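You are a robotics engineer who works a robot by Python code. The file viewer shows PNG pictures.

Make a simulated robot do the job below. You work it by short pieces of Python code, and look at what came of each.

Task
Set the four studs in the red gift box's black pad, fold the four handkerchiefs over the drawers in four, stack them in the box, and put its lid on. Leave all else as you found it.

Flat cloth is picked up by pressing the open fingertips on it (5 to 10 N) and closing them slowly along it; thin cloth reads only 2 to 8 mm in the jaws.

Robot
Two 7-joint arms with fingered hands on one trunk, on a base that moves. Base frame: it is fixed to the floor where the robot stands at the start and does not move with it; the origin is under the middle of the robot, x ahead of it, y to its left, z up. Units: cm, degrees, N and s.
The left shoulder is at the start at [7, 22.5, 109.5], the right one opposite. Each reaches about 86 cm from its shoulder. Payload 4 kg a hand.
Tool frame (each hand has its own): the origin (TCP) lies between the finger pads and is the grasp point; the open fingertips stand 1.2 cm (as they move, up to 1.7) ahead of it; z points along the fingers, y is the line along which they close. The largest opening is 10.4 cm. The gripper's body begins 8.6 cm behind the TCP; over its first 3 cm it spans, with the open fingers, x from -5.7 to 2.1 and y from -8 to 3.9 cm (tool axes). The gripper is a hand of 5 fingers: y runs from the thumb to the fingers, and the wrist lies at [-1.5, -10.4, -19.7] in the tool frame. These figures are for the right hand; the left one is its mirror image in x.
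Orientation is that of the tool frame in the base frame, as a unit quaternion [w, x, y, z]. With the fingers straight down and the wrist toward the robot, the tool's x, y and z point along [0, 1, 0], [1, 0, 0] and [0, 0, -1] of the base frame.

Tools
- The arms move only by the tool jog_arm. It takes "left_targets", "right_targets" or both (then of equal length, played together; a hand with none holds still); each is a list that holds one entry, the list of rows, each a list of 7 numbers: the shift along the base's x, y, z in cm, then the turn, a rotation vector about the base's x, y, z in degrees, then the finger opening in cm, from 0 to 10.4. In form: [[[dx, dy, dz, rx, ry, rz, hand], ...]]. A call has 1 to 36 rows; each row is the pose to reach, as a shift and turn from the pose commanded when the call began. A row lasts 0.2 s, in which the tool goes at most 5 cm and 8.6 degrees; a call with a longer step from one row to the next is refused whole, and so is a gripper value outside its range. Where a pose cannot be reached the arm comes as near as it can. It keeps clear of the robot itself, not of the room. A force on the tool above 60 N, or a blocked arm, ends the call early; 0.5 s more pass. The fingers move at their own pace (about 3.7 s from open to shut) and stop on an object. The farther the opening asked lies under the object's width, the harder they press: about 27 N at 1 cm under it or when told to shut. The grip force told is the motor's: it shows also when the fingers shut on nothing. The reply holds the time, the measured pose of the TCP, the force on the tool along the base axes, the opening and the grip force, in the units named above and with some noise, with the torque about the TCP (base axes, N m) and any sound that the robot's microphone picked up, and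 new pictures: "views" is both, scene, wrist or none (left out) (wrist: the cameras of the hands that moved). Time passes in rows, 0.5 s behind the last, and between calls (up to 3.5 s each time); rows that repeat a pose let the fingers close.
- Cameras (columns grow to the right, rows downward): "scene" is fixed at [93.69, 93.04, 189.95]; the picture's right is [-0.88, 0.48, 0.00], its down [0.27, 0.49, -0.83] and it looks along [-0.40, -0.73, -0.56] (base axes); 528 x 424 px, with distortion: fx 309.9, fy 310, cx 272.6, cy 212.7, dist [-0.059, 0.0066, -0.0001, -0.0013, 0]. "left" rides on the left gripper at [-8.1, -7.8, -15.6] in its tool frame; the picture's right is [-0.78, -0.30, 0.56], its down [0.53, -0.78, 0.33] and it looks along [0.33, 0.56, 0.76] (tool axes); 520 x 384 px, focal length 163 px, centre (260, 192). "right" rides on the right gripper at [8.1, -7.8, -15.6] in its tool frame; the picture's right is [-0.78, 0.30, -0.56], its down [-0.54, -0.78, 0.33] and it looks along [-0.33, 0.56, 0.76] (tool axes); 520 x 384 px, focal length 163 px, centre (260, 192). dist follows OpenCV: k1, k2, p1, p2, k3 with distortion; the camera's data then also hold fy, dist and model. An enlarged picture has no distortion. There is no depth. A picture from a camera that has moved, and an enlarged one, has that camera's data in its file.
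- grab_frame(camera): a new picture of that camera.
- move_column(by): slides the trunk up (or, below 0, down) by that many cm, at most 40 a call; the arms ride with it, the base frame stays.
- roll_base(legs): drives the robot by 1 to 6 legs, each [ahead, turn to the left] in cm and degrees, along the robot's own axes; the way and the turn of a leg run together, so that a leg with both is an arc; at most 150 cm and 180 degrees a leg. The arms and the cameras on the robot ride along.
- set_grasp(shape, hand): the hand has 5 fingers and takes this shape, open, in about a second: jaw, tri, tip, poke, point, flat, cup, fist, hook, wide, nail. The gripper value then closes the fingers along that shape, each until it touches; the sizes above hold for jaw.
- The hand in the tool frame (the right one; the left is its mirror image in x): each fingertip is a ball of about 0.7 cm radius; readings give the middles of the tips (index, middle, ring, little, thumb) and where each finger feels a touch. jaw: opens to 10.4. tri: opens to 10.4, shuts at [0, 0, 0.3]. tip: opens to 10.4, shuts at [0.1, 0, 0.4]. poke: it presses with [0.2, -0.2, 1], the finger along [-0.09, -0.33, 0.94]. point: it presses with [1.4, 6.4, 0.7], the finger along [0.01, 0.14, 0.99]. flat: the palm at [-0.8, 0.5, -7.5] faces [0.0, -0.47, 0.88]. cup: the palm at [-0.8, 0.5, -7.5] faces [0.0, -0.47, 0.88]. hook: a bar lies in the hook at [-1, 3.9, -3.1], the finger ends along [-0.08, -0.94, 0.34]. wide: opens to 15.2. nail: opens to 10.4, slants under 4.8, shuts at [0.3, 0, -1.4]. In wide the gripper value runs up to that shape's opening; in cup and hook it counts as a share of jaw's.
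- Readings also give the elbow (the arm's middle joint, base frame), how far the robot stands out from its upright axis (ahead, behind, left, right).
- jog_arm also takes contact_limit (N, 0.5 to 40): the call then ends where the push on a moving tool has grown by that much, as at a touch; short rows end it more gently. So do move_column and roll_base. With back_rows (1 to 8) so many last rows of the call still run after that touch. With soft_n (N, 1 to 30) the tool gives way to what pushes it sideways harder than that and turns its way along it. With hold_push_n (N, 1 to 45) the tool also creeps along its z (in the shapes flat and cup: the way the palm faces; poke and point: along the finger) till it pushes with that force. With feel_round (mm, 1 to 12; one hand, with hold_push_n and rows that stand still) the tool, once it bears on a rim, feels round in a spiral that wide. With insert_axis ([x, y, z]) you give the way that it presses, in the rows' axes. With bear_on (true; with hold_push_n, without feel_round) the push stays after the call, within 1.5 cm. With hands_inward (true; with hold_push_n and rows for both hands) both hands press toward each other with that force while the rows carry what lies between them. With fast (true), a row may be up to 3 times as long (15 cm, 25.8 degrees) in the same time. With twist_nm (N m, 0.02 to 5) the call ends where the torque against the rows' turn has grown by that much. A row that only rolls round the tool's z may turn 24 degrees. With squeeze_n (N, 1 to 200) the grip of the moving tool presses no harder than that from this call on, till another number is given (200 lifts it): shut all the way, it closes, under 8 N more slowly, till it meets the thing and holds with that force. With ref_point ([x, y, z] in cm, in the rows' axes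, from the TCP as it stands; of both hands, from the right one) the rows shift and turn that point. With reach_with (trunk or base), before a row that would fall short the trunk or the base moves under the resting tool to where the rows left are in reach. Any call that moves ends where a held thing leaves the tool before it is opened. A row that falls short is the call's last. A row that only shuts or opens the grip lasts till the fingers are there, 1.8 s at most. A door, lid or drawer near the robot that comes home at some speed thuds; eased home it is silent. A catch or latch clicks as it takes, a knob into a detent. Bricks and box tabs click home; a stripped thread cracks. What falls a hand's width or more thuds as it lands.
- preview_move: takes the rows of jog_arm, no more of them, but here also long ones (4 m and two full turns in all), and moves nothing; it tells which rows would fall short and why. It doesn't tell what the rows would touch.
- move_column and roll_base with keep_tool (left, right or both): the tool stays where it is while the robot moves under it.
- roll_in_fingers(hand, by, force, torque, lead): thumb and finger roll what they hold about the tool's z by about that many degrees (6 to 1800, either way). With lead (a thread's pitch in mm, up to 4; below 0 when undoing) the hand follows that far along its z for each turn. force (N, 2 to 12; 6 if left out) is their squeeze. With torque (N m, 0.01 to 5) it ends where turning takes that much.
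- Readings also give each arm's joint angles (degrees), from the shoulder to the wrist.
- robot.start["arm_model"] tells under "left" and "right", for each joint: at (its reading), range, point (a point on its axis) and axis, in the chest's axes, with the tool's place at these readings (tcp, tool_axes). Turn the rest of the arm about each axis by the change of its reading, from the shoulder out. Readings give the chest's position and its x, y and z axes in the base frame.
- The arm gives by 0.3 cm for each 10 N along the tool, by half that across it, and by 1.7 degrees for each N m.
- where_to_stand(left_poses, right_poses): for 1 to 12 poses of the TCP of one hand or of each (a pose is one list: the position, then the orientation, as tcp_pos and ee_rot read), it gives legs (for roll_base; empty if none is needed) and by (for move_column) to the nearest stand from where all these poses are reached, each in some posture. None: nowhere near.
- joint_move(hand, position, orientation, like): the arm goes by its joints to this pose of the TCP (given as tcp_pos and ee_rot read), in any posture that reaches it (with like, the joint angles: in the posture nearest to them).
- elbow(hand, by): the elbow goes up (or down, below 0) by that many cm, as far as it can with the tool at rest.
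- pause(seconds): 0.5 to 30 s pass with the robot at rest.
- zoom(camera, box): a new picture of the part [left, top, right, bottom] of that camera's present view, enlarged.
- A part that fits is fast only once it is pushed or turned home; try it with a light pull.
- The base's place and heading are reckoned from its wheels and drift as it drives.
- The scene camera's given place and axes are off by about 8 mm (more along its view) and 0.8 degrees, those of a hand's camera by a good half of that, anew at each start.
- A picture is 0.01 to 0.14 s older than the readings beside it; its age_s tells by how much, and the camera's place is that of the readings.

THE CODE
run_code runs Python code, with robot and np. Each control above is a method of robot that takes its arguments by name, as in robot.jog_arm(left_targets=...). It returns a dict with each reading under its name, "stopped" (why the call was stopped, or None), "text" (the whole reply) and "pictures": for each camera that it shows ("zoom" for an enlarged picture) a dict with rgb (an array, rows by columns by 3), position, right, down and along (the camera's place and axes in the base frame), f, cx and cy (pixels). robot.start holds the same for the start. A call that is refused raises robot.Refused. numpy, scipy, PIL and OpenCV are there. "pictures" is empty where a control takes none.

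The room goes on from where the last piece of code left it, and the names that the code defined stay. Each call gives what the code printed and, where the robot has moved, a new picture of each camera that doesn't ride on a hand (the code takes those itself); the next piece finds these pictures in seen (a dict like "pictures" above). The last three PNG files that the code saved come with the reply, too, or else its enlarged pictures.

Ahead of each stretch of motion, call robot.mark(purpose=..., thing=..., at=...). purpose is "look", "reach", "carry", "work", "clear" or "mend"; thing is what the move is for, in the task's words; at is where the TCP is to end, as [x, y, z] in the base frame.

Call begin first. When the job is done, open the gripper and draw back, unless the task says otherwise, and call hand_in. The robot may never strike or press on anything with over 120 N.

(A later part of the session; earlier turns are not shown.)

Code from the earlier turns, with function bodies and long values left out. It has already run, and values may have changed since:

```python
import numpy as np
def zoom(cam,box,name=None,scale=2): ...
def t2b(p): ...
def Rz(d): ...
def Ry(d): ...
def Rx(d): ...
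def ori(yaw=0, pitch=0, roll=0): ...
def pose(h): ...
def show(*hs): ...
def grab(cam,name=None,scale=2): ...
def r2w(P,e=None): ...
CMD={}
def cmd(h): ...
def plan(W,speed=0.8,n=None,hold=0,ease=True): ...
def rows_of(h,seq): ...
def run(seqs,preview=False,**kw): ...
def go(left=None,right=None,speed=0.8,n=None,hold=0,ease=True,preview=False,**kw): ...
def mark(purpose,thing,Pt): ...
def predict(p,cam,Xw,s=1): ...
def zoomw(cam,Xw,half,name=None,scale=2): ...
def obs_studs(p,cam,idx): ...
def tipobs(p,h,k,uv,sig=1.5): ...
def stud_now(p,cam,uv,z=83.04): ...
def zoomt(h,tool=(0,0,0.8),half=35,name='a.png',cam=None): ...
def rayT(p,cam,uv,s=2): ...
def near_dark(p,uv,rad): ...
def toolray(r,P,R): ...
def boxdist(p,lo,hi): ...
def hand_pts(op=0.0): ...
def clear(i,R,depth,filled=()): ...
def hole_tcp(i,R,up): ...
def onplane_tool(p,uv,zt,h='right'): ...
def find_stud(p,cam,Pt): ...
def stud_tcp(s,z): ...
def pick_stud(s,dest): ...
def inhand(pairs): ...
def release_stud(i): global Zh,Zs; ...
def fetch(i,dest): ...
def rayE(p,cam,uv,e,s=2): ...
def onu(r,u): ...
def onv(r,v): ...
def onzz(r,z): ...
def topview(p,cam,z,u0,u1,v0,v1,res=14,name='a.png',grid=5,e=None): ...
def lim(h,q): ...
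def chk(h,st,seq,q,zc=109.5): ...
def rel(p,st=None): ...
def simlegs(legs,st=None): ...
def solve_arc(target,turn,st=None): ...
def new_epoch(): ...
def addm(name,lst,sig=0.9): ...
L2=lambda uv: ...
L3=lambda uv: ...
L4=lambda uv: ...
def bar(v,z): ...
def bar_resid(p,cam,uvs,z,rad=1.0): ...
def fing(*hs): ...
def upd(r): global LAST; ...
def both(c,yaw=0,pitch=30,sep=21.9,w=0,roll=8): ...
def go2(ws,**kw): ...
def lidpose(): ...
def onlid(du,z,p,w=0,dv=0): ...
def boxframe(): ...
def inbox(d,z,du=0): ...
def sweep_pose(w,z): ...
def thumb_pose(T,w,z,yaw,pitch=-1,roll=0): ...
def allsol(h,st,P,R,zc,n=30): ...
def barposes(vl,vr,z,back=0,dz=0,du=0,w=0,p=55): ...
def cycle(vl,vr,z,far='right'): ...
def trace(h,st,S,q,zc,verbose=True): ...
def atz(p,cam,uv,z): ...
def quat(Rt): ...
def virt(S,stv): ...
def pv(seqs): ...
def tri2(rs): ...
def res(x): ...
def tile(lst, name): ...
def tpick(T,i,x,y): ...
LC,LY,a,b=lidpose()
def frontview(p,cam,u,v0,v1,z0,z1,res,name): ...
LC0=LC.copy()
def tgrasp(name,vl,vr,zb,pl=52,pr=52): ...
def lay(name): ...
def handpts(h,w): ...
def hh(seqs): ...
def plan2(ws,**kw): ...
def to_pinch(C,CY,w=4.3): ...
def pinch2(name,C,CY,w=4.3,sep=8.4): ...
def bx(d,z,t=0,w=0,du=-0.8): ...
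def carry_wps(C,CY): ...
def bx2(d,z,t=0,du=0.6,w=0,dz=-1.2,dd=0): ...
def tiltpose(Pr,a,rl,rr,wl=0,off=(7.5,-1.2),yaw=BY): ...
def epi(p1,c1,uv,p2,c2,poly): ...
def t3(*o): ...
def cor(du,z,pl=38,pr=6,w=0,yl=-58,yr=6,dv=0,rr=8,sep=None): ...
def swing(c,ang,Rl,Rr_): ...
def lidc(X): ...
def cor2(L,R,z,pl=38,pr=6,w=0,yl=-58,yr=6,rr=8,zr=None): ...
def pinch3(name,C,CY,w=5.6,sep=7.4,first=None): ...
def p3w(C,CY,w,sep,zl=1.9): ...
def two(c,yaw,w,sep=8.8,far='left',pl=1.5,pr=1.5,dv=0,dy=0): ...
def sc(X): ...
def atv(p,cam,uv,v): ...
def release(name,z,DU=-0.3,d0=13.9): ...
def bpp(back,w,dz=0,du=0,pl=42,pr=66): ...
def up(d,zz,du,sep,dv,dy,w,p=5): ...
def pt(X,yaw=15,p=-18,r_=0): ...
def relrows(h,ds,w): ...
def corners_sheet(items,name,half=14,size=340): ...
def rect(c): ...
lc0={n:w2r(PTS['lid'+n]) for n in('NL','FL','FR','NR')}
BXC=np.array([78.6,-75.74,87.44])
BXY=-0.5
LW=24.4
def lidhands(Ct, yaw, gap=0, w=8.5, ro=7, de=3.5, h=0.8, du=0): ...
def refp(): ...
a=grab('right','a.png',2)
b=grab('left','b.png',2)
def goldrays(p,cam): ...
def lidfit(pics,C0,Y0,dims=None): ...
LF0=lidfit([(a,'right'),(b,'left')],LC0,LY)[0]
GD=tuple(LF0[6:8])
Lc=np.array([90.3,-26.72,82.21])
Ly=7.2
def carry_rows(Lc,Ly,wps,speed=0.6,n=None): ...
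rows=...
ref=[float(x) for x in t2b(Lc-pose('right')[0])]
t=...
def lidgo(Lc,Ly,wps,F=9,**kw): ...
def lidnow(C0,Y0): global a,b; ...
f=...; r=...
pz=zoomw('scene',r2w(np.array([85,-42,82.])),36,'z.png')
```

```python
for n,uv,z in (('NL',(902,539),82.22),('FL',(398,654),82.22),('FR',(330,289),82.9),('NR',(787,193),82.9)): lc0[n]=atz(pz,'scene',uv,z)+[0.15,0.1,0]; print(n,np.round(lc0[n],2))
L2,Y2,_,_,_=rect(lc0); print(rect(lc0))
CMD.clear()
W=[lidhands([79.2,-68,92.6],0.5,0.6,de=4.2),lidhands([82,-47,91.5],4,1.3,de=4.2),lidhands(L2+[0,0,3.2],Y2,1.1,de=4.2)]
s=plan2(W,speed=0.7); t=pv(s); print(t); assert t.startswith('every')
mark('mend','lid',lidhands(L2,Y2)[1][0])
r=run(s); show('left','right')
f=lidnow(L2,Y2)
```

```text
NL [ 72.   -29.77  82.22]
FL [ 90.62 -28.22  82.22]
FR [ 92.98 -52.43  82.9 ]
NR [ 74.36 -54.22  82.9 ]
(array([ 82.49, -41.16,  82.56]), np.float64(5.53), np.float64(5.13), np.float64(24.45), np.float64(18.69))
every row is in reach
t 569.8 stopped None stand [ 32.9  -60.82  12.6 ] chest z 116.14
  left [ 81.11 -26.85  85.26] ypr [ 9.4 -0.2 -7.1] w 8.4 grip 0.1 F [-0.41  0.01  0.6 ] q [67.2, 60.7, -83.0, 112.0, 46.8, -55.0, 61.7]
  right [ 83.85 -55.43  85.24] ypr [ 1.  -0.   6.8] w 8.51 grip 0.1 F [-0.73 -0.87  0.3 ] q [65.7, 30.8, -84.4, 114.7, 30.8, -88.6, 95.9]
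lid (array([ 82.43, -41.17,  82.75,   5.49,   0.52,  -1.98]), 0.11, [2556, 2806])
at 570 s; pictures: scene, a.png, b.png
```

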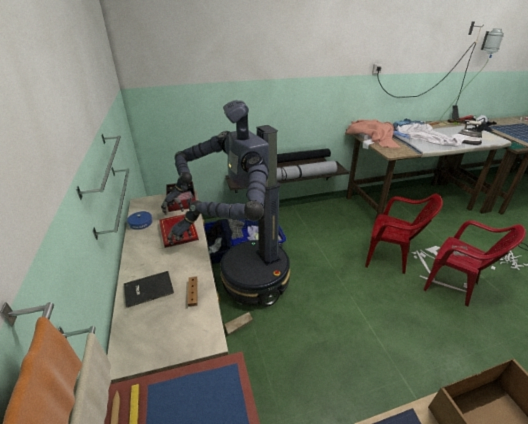

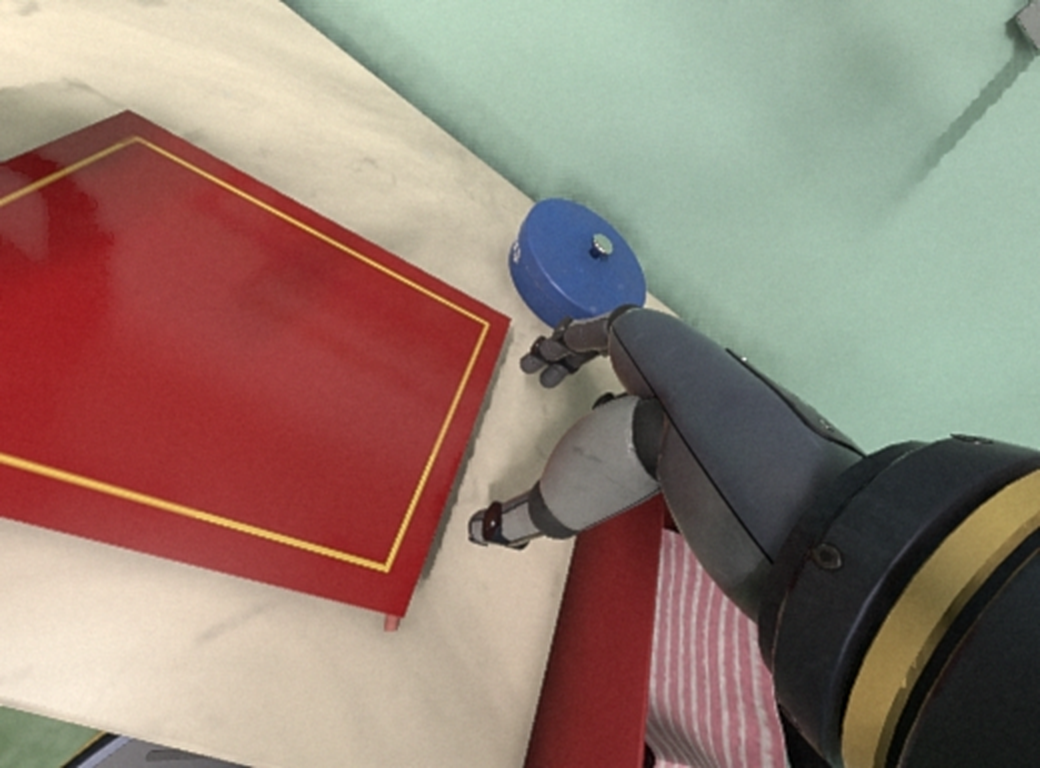

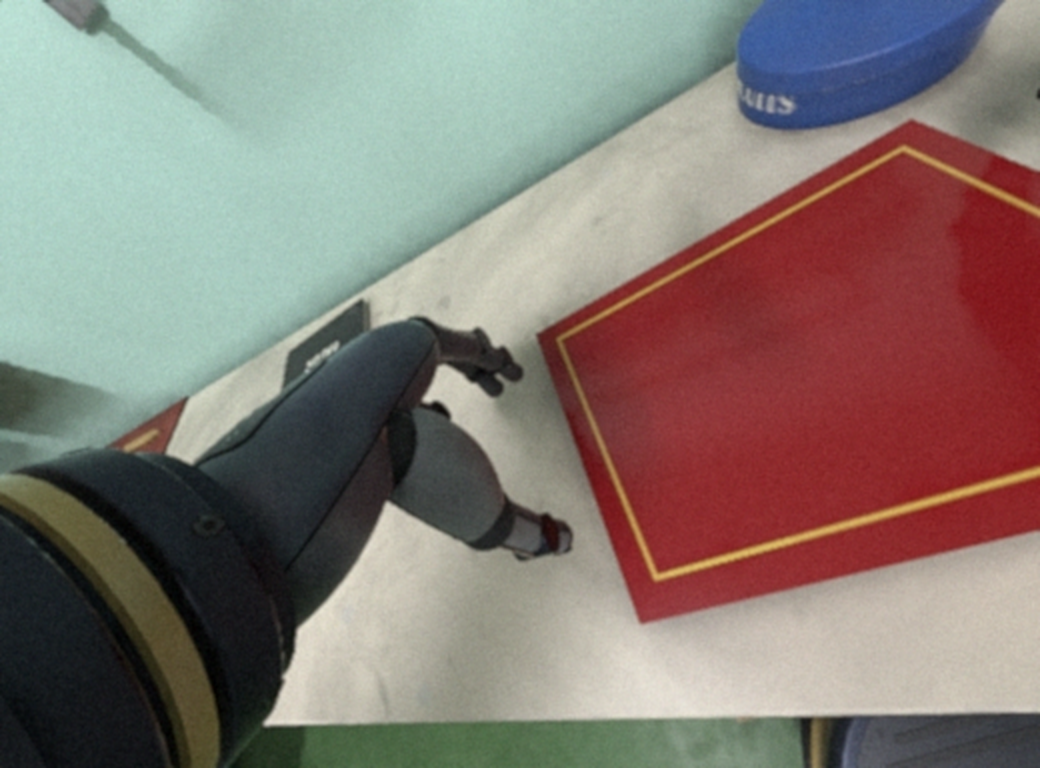

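```python
def lidhandsR(Ct,Rl,gap=0,w=8.5,ro=7,de=4.2,h=0.85):
    out=[]
    for sg in (1,-1):
        R=Rl@ori(sg*de,0,-sg*ro); tipmid=np.array([-sg*0.35,0,0.3])
        X=np.array(Ct,float)+Rl@np.array([0,sg*(LW/2+0.72+gap),-h]); out.append((X-R@tipmid,R,w))
    return tuple(out)
L2=np.array([82.45,-41.17,82.67]); R2=Rz(5.3)@Ry(0.75)@Rx(-1.8)
mark('reach','lid',lidhandsR(L2,R2)[1][0])
r=go2([lidhandsR(L2+[0,0,0.8],R2,0.7),lidhandsR(L2,R2,0.1)],n=6); show('left','right')
still=[[0,0,0,0,0,0,8.5]]*6
r=upd(robot.jog_arm(left_targets=[still],right_targets=[still],hold_push_n=18,hands_inward=True,ref_point=refp())); show('left','right'); CMD.clear()
print([l for l in r['text'].split('\n') if 'touch' in l or 'sound' in l or 'torque' in l or 'tips' in l])
f=lidnow(L2,5.3)
```

```text
t 571.3 stopped None stand [ 32.9  -60.82  12.6 ] chest z 116.14
  left [ 81.22 -27.86  81.62] ypr [ 9.4 -1.  -8.4] w 8.4 grip 0.0 F [-1.11  0.89 -0.8 ] q [63.0, 58.3, -83.6, 109.0, 43.3, -51.6, 63.8]
  right [ 83.62 -54.48  82.55] ypr [ 1.  -0.6  4.9] w 8.51 grip 0.2 F [ 0.53 -1.52  0.8 ] q [63.7, 27.7, -86.2, 110.8, 28.7, -88.4, 95.8]
t 573.0 stopped None stand [ 32.9  -60.82  12.6 ] chest z 116.14
  left [ 81.22 -28.51  81.78] ypr [10.4 -1.  -7.8] w 8.51 grip 5.8 F [-2.91 16.45 -0.1 ] q [62.8, 57.2, -83.2, 109.8, 41.7, -54.1, 65.8]
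  right [ 83.7  -53.7   82.49] ypr [ 0.4 -0.4  4.4] w 8.29 grip 0.0 F [ -1.26 -15.61  -0.3 ] q [63.7, 25.8, -86.0, 109.2, 28.4, -89.6, 96.0]
['left_ft_torque: [-0.37, -0.08, 0.14]', 'left_fingertips: [[-0.45, 4.99, 0.48], [0.91, 4.75, 0.41], [2.49, -0.69, -5.56], [3.62, -0.81, -6.29], [0.62, -4.71, 0.27]]', 'left_touch: [[-0.92, 5.01, 0.08], -, -, -, [-0.1, -4.81, -0.13]]', 'right_ft_torque: [-0.08, -0.45, -0.28]', 'right_fingertips: [[0.7, 4.99, 0.39], [-0.98, 4.85, 0.34], [-2.54, -0.71, -5.49], [-3.7, -0.74, -6.2], [-0.34, -5.05, 0.21]]', 'right_touch: [[1.2, 4.91, 0.08], -, -, -, [0.37, -5.09, 0.02]]']
lid (array([ 82.52, -40.88,  82.56,   5.46,  -0.35,  -1.55]), 0.1, [2859, 3208])
at 573 s; pictures: scene, a.png, b.png
```

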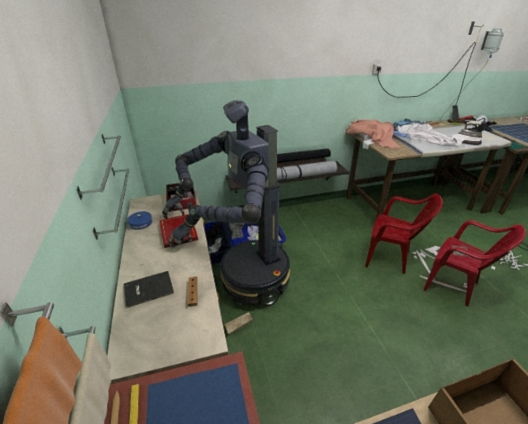

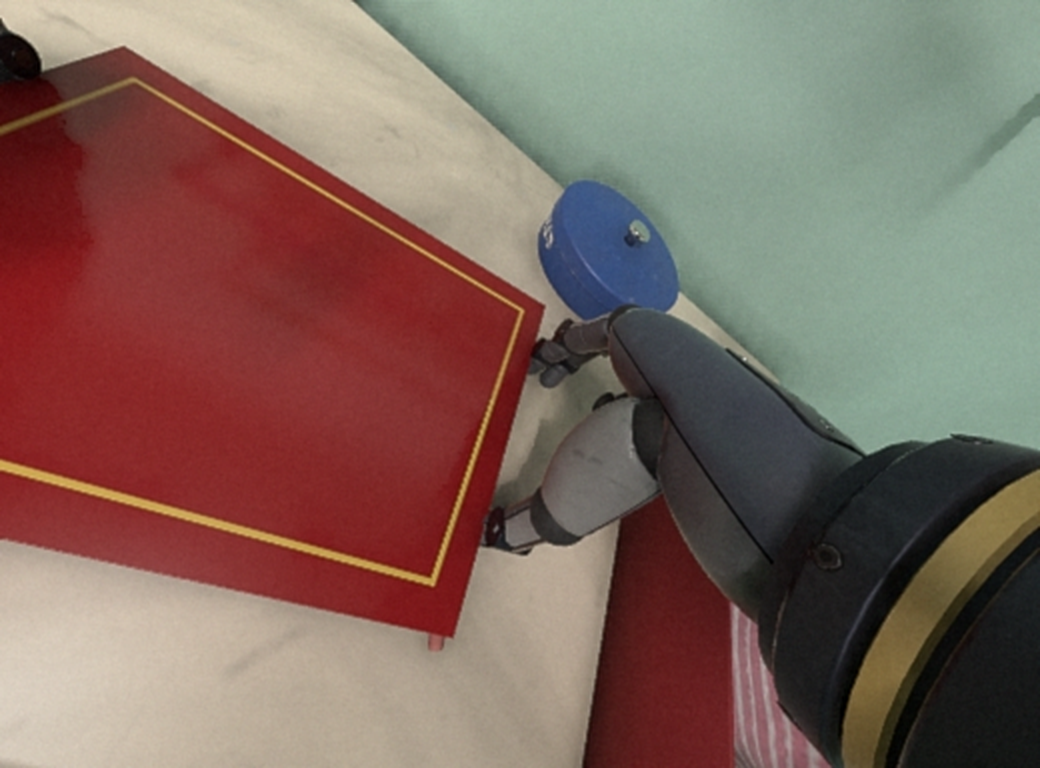

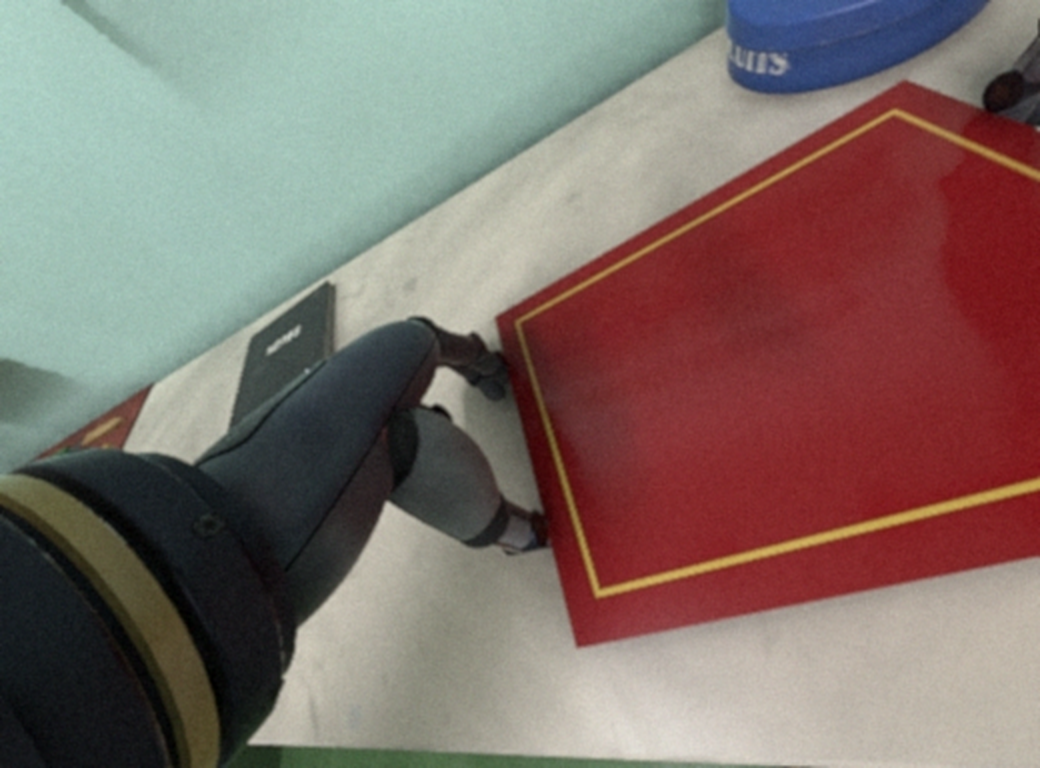

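```python
def lidrows(Lc,R0,wps,speed=0.5,n=None):
    keep=dict(CMD); CMD['left']=(np.array(Lc,float),R0,8.5)
    s=plan({'left':[(np.array(p,float),R,8.5) for p,R in wps]},speed=speed,n=n)['left']
    rows=rows_of('left',s); CMD.clear(); CMD.update(keep); return rows
def lidmove(Lc,R0,wps,n,**kw):
    rows=lidrows(Lc,R0,wps,n=n); ref=[float(x) for x in t2b(np.array(Lc)-pose('right')[0])]
    t=robot.preview_move(left_targets=[rows],right_targets=[rows],ref_point=ref)['text']; assert t.startswith('every'),t
    r=upd(robot.jog_arm(left_targets=[rows],right_targets=[rows],ref_point=ref,**kw)); show('left','right'); CMD.clear()
    print([l for l in r['text'].split('\n') if 'touch' in l or 'sound' in l or 'heard' in l or 'micro' in l]); 
    for h in ('left','right'): print(h,np.array(r[h+'_fingertips'])[[0,4]].tolist())
    return r
mark('carry','lid',lidhands(BXC+[0,0,0.3],BXY)[1][0])
L3=np.array([82.52,-40.88,82.5]); R3=Rz(5.3)@Ry(-0.1)@Rx(-1.37)
r=lidmove(L3,R3,[(L3+[0,0,2.5],Rz(5.3))],5)
f=lidnow(L3+[0,0,2.5],5.3)
```

```text
t 574.8 stopped None stand [ 32.9  -60.82  12.6 ] chest z 116.14
  left [ 81.29 -28.36  84.42] ypr [10.5 -1.1 -6.7] w 8.47 grip 1.1 F [ 0.14 17.01 -1.2 ] q [65.5, 57.8, -81.9, 111.8, 44.6, -58.2, 64.4]
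  right [ 83.69 -53.66  84.5 ] ypr [ 0.4 -0.8  5.7] w 8.44 grip 0.0 F [ -0.32 -16.64  -1.4 ] q [64.6, 26.6, -83.7, 111.1, 30.6, -90.6, 95.5]
['left_touch: [[-0.76, 5.07, 0.03], -, -, -, [0.06, -4.77, -0.1]]', 'right_touch: [[1.46, 4.97, 0.28], -, -, -, [0.54, -5.11, 0.09]]']
left [[-0.34, 5.08, 0.45], [0.75, -4.58, 0.23]]
right [[0.89, 4.9, 0.3], [0.03, -5.09, 0.3]]
lid (array([ 82.53, -40.67,  84.84,   5.29,  -0.8 ,  -0.27]), 0.101, [2881, 3177])
at 575 s; pictures: scene, a.png, b.png
```

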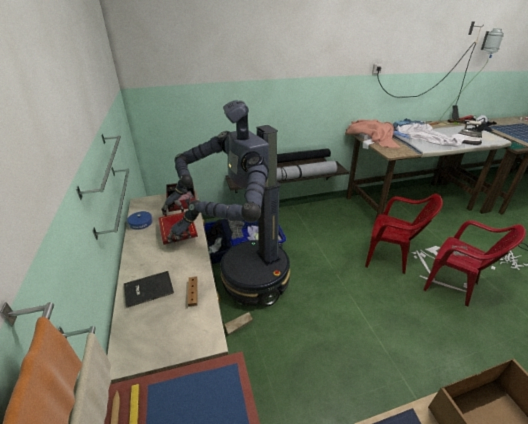

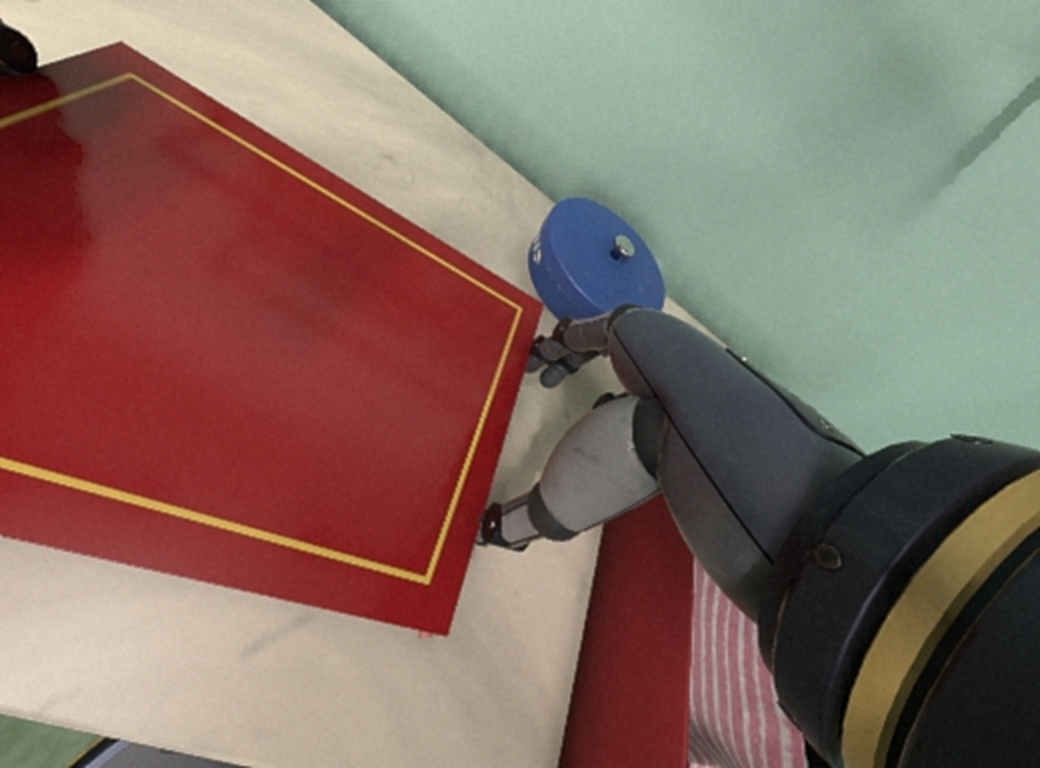

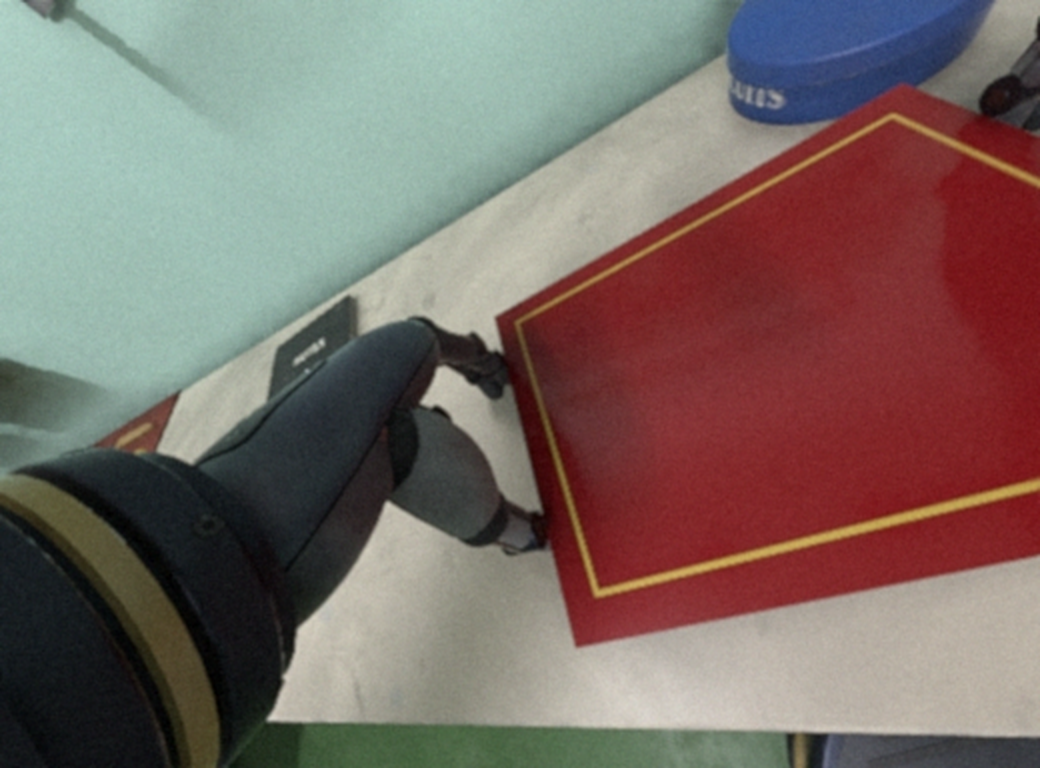

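```python
BIAS=np.array([0,0,0.08,0.2,-0.25,-0.18])
def Rof(f): return Rz(f[3])@Ry(f[4])@Rx(f[5])
def rel(f): return np.round(f[:3]-(pose('left')[0]+pose('right')[0])/2,2)
g=f[:6]-BIAS; print(rel(f))
r=lidmove(g[:3],Rof(g),[((82.4,-41.2,88.5),Rz(5.0)),((81.9,-44.5,91.0),Rz(4.3))],10)
f=lidnow([81.9,-44.5,91.0],4.3); print(rel(f))
pz=zoomw('scene',r2w(np.array([85,-48,85.])),40,'z.png')
```

```text
[0.04 0.34 0.38]
t 577.3 stopped None stand [ 32.9  -60.82  12.6 ] chest z 116.1
  left [ 80.86 -32.28  90.71] ypr [ 9.8 -1.6 -6.6] w 8.21 grip 0.8 F [ 0.31 17.66 -0.9 ] q [71.4, 54.7, -78.4, 117.7, 50.1, -69.4, 66.3]
  right [ 82.76 -57.48  90.79] ypr [-0.3 -1.5  5.6] w 8.7 grip 0.1 F [ -0.94 -17.08   0.2 ] q [69.2, 32.9, -78.1, 120.6, 38.9, -97.1, 94.3]
['left_touch: [[-0.76, 5.04, 0.0], -, -, -, [0.14, -4.78, -0.23]]', 'right_touch: [[1.31, 4.96, 0.19], -, -, -, [0.44, -5.04, 0.04]]']
left [[-0.34, 4.97, 0.22], [0.75, -4.73, 0.26]]
right [[0.8, 5.0, 0.51], [-0.21, -4.99, 0.35]]
lid (array([ 81.82, -44.58,  91.14,   4.3 ,  -0.45,  -0.05]), 0.101, [2895, 3173])
[0.01 0.3  0.39]
at 577 s; pictures: scene, a.png, b.png, z.png
```

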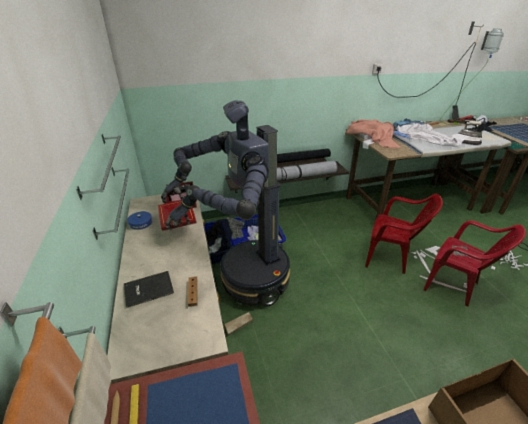

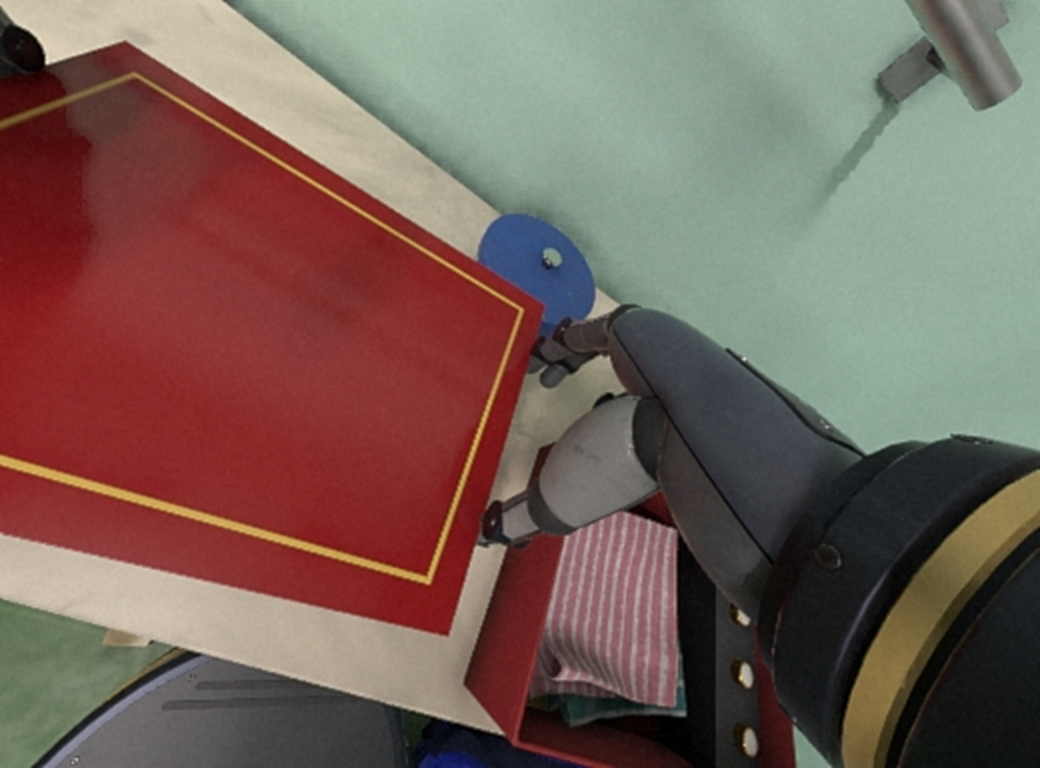

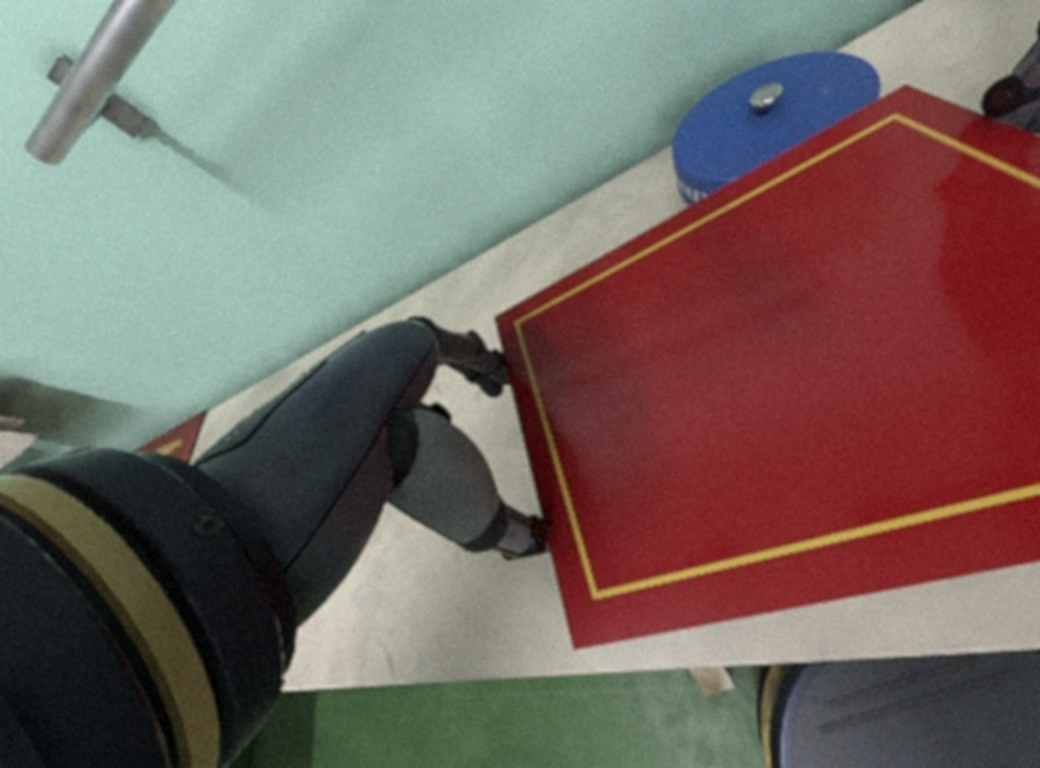

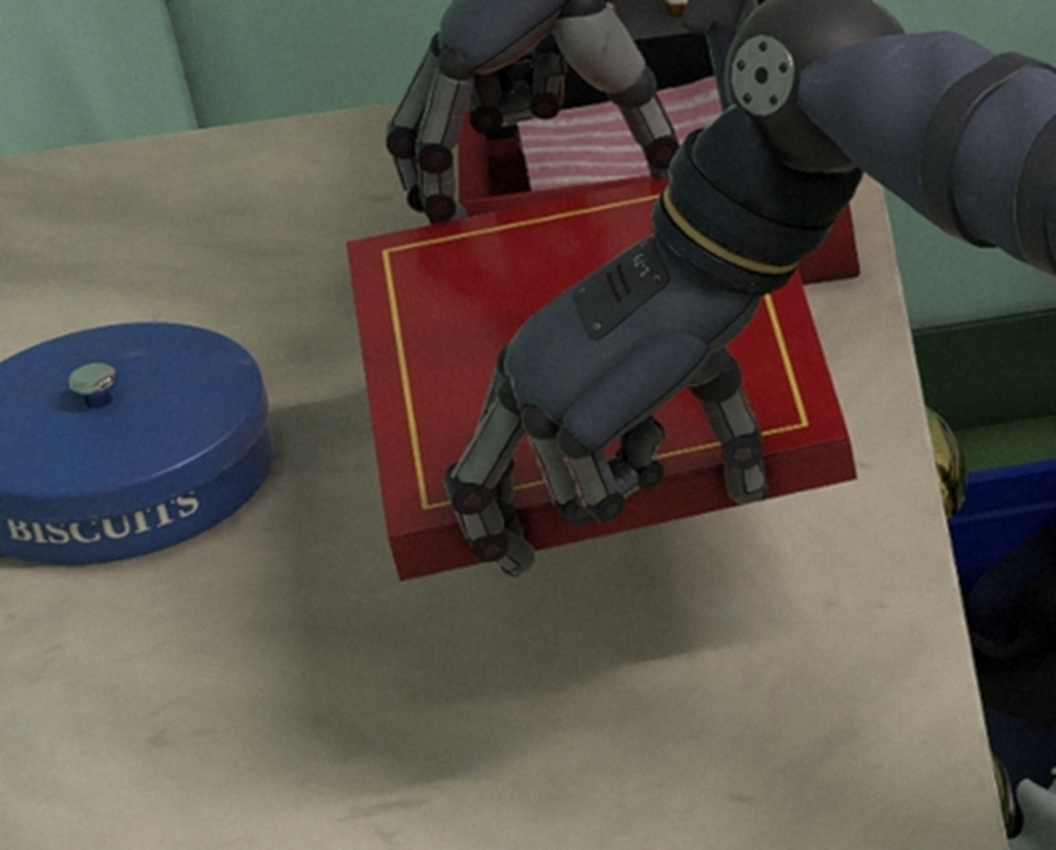

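```python
g=f[:6]-BIAS
r=lidmove(g[:3],Rof(g),[((80.6,-55,91.1),Rz(2.6)),((79.0,-70,91.0),Rz(0.3)),((78.6,-75.74,90.3),Rz(BXY))],34)
f=lidnow([78.6,-75.74,90.3],BXY); print(rel(f))
pz=zoomw('scene',r2w(BXC+[0,5,-2]),30,'z.png')
```

```text
t 584.6 stopped None stand [ 32.9  -60.82  12.6 ] chest z 116.08
  left [ 78.64 -63.7   89.86] ypr [ 4.7 -1.8 -6.8] w 8.21 grip 0.3 F [ 0.71 13.86 -0.6 ] q [72.4, 4.9, -86.1, 107.3, 38.3, -92.2, 92.3]
  right [ 78.53 -88.72  90.15] ypr [-5.3 -1.4  5.9] w 8.51 grip 1.0 F [ -0.38 -13.48  -0.4 ] q [56.3, 99.7, -74.3, 139.1, 46.0, -55.2, 76.3]
['left_touch: [[-0.79, 4.88, 0.09], -, -, -, [0.0, -4.84, -0.25]]', 'right_touch: [[0.93, 4.85, 0.12], -, -, -, [0.13, -4.69, 0.05]]']
left [[-0.42, 4.95, 0.3], [0.61, -4.75, 0.23]]
right [[0.38, 4.74, 0.37], [-0.46, -4.64, 0.24]]
lid (array([ 78.5 , -76.17,  90.42,  -0.41,   0.4 ,  -0.53]), 0.086, [2625, 2904])
[-0.09  0.04  0.42]
at 585 s; pictures: scene, a.png, b.png, z.png
```

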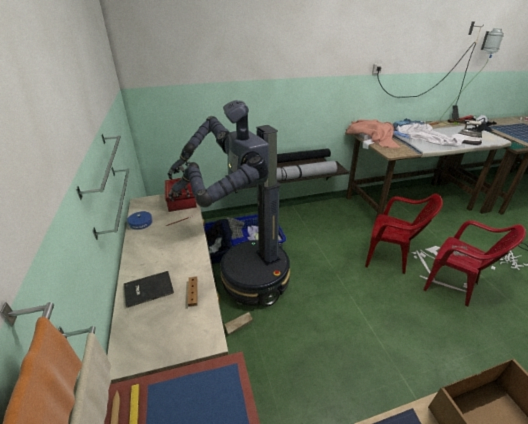

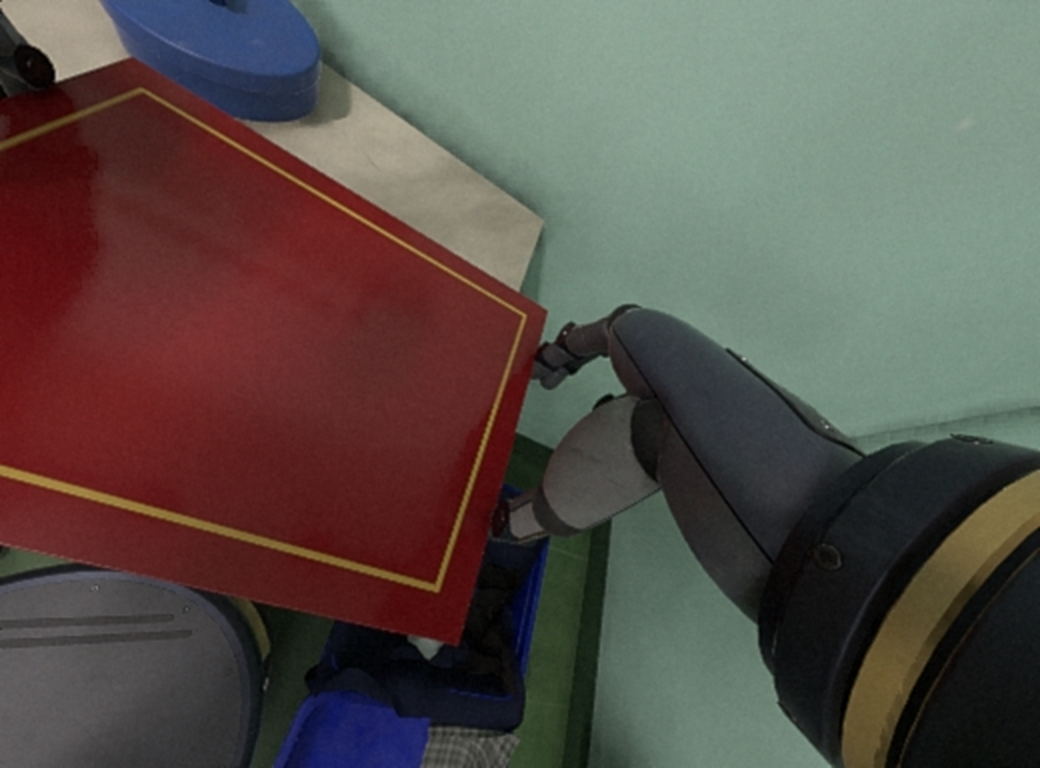

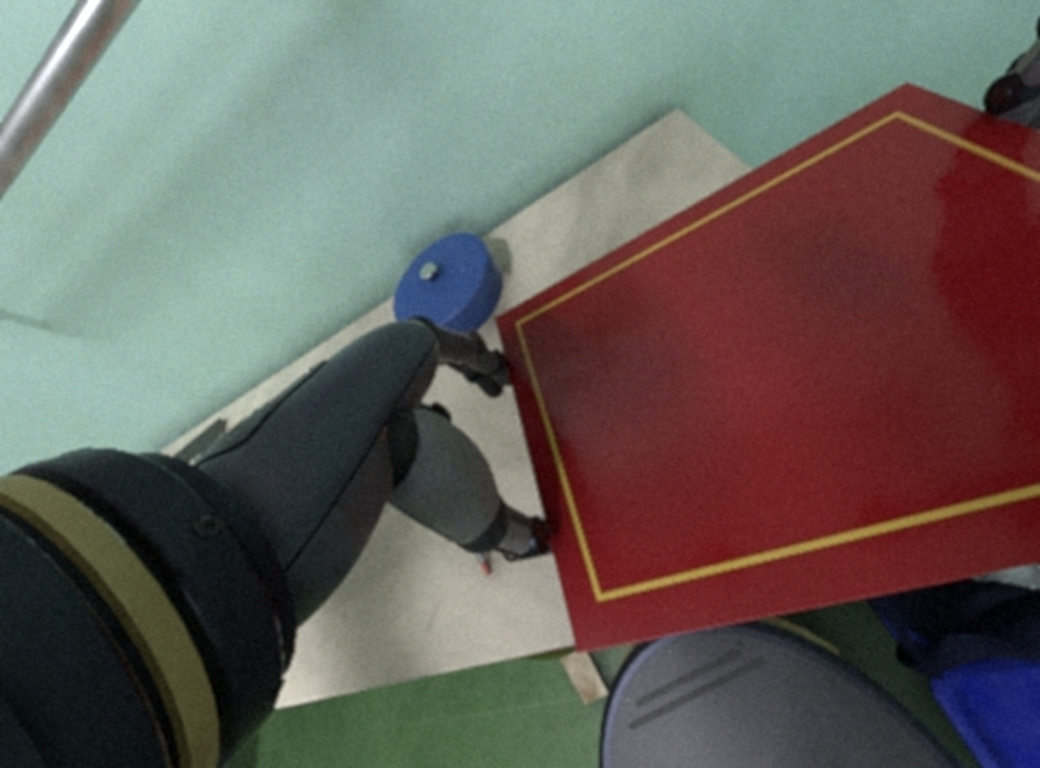

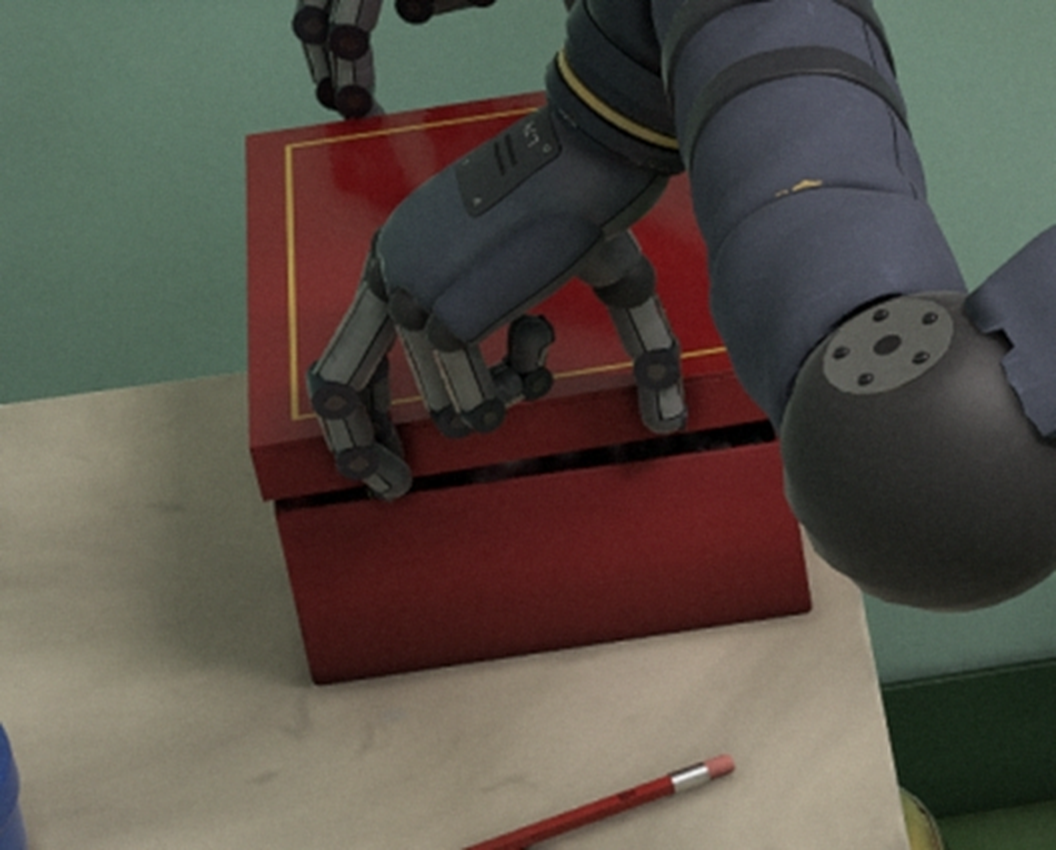

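```python
g=f[:6]-BIAS
r=lidmove(g[:3],Rof(g),[((78.6,-75.74,89.85),Rz(BXY))],4)
f=lidnow([78.6,-75.74,89.85],BXY); print(f[:6]-BIAS,rel(f))
pz=zoomw('scene',r2w(np.array([86,-64,88.])),9,'z.png')
pz2=zoomw('scene',r2w(np.array([79,-66,87.])),20,'z2.png')
```

```text
t 585.5 stopped None stand [ 32.9  -60.82  12.6 ] chest z 116.08
  left [ 78.69 -63.3   89.46] ypr [ 5.  -1.1 -6.8] w 8.21 grip 0.5 F [ 0.11 13.32  0.3 ] q [72.1, 5.6, -86.7, 107.9, 37.1, -91.9, 92.7]
  right [ 78.68 -88.33  89.57] ypr [-5.3 -1.2  6.1] w 8.51 grip 0.7 F [ -0.89 -12.56   1.  ] q [55.7, 98.8, -75.1, 138.8, 44.1, -54.7, 77.8]
['left_touch: [[-0.82, 4.83, 0.1], -, -, -, [-0.07, -4.92, -0.12]]', 'right_touch: [[0.87, 4.76, 0.04], -, -, -, [0.06, -4.69, -0.05]]']
left [[-0.42, 4.95, 0.3], [0.61, -4.75, 0.23]]
right [[0.38, 4.74, 0.37], [-0.46, -4.64, 0.24]]
lid (array([ 78.59, -75.78,  89.93,  -0.21,  -0.1 ,  -0.02]), 0.086, [2637, 2945])
[ 78.59 -75.78  89.85  -0.41   0.15   0.16] [-0.1   0.04  0.42]
at 586 s; pictures: scene, b.png, z.png, z2.png
```

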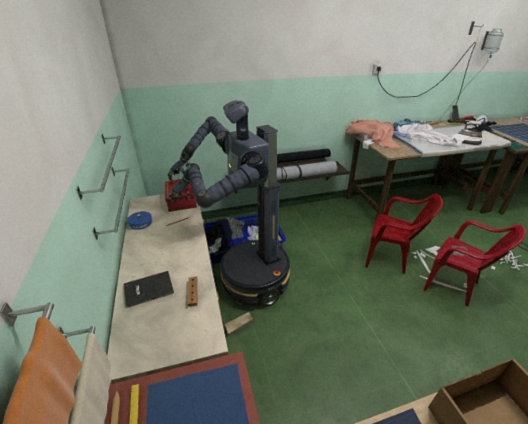

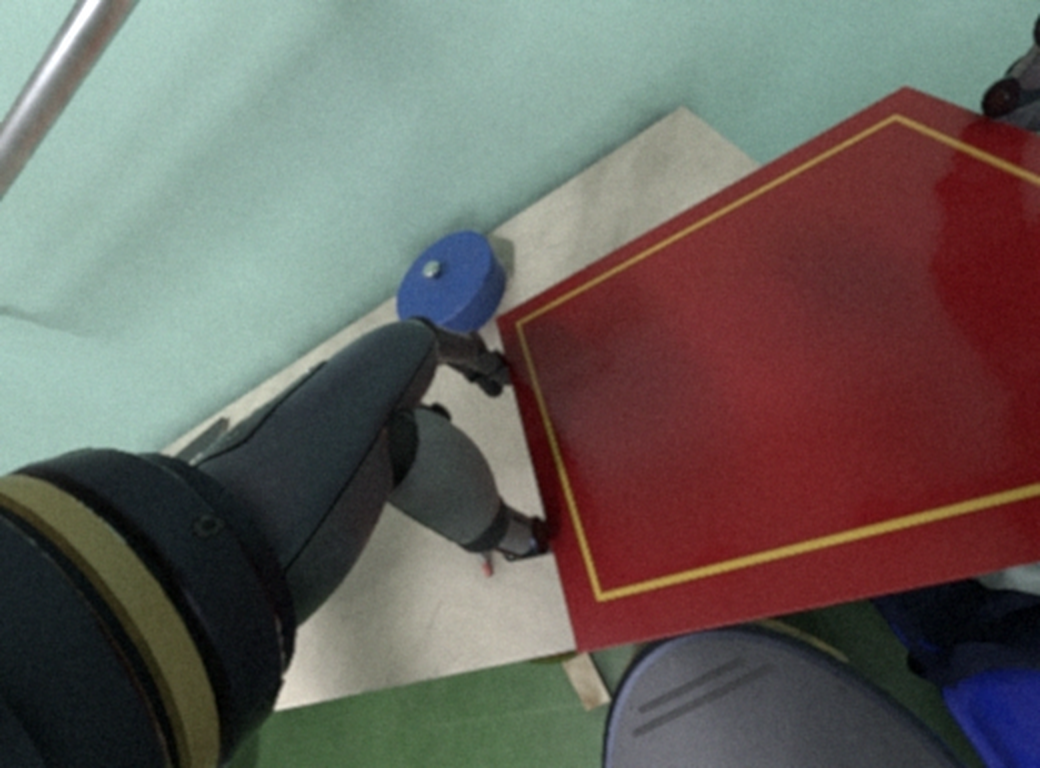

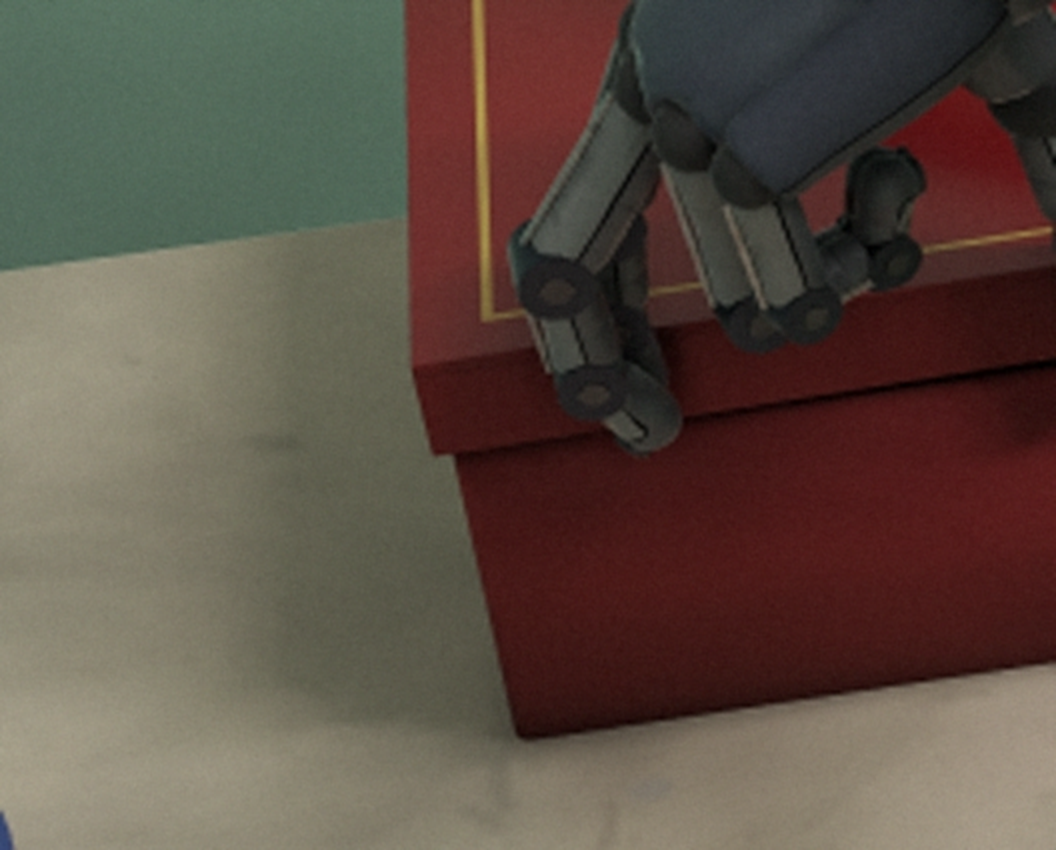

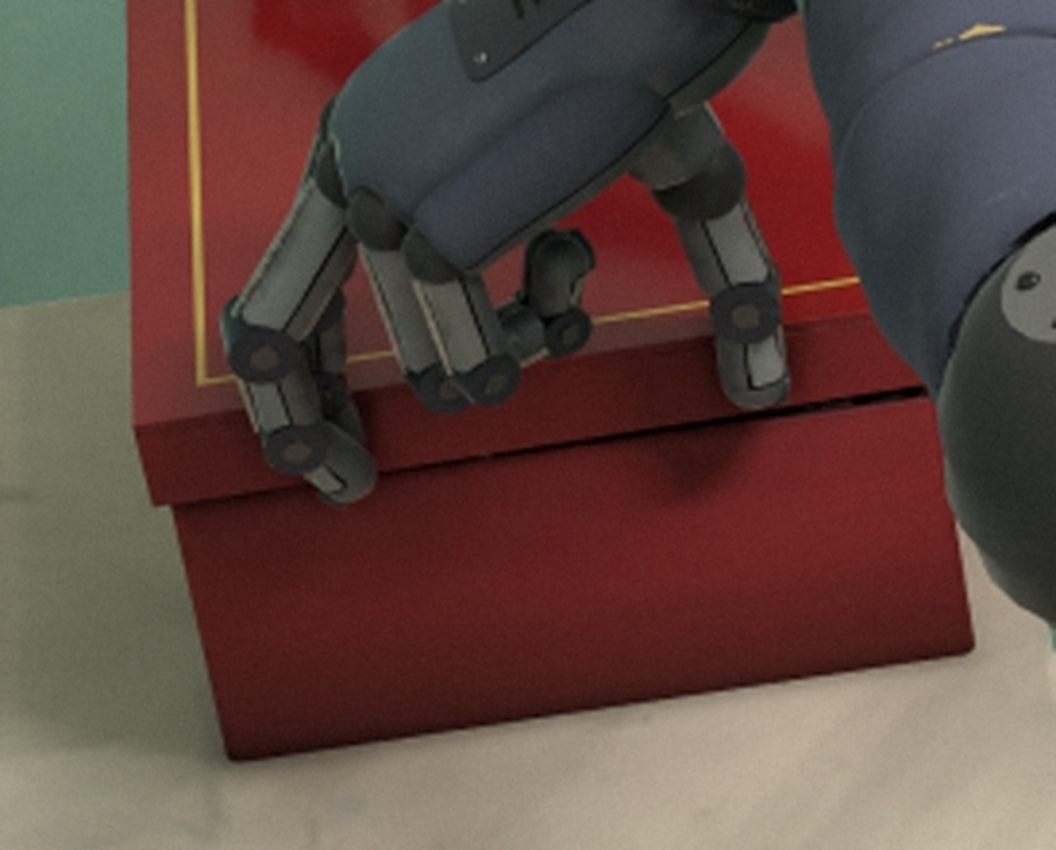

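```python
po=zoomw('scene',r2w(inbox(8,85,0)),30,'z.png')
bs={n:atz(po,'scene',uv,z) for n,uv,z in (('FLt',(275,513),87.4),('FRt',(270,211),87.4),('NLt',(784,441),87.4),('FLb',(313,685),80.15),('NLb',(812,610),80.15))}
for n in bs: print(n,np.round(bs[n],2))
def ang(p,q): d=np.array(q)-p; return round(np.degrees(np.arctan2(d[1],d[0])),2)
print('box left edge',ang(bs['NLt'],bs['FLt']),ang(bs['NLb'],bs['FLb']),'far edge',ang(bs['FRt'],bs['FLt'])-90)
ll={n:atz(pz2,'scene',uv,z) for n,uv,z in (('FLt',(134,427),89.85),('Ft',(127,0),89.85),('Lt',(868,315),89.85),('FLb',(153,506),87.77),('Lb',(920,386),87.77),('gFL',(201,383),89.85),('gL',(858,280),89.85),('gF',(191,0),89.85))}
for n in ll: print(n,np.round(ll[n],2))
print('lid left edge',ang(ll['Lt'],ll['FLt']),ang(ll['Lb'],ll['FLb']),ang(ll['gL'],ll['gFL']),'far',ang(ll['Ft'],ll['FLt'])-90,ang(ll['gF'],ll['gFL'])-90)
ba,bb=atz(pz2,'scene',(228,762),80.15),atz(pz2,'scene',(975,651),80.15); print(ang(bb,ba))
```

```text
FLt [ 87.62 -64.27  87.4 ]
FRt [ 87.45 -87.51  87.4 ]
NLt [ 69.74 -64.08  87.4 ]
FLb [ 87.63 -64.02  80.15]
NLb [ 69.72 -63.88  80.15]
box left edge -0.62 -0.45 far edge -0.4000000000000057
FLt [ 88.03 -63.88  89.85]
Ft [ 87.95 -85.85  89.85]
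Lt [ 71.   -64.17  89.85]
FLb [ 87.99 -63.67  87.77]
Lb [ 70.06 -64.02  87.77]
gFL [ 86.48 -65.51  89.85]
gL [ 71.09 -65.94  89.85]
gF [ 86.37 -85.37  89.85]
lid left edge 0.97 1.13 1.59 far -0.20999999999999375 -0.3100000000000023
-0.64
at 586 s; pictures: z.png
```

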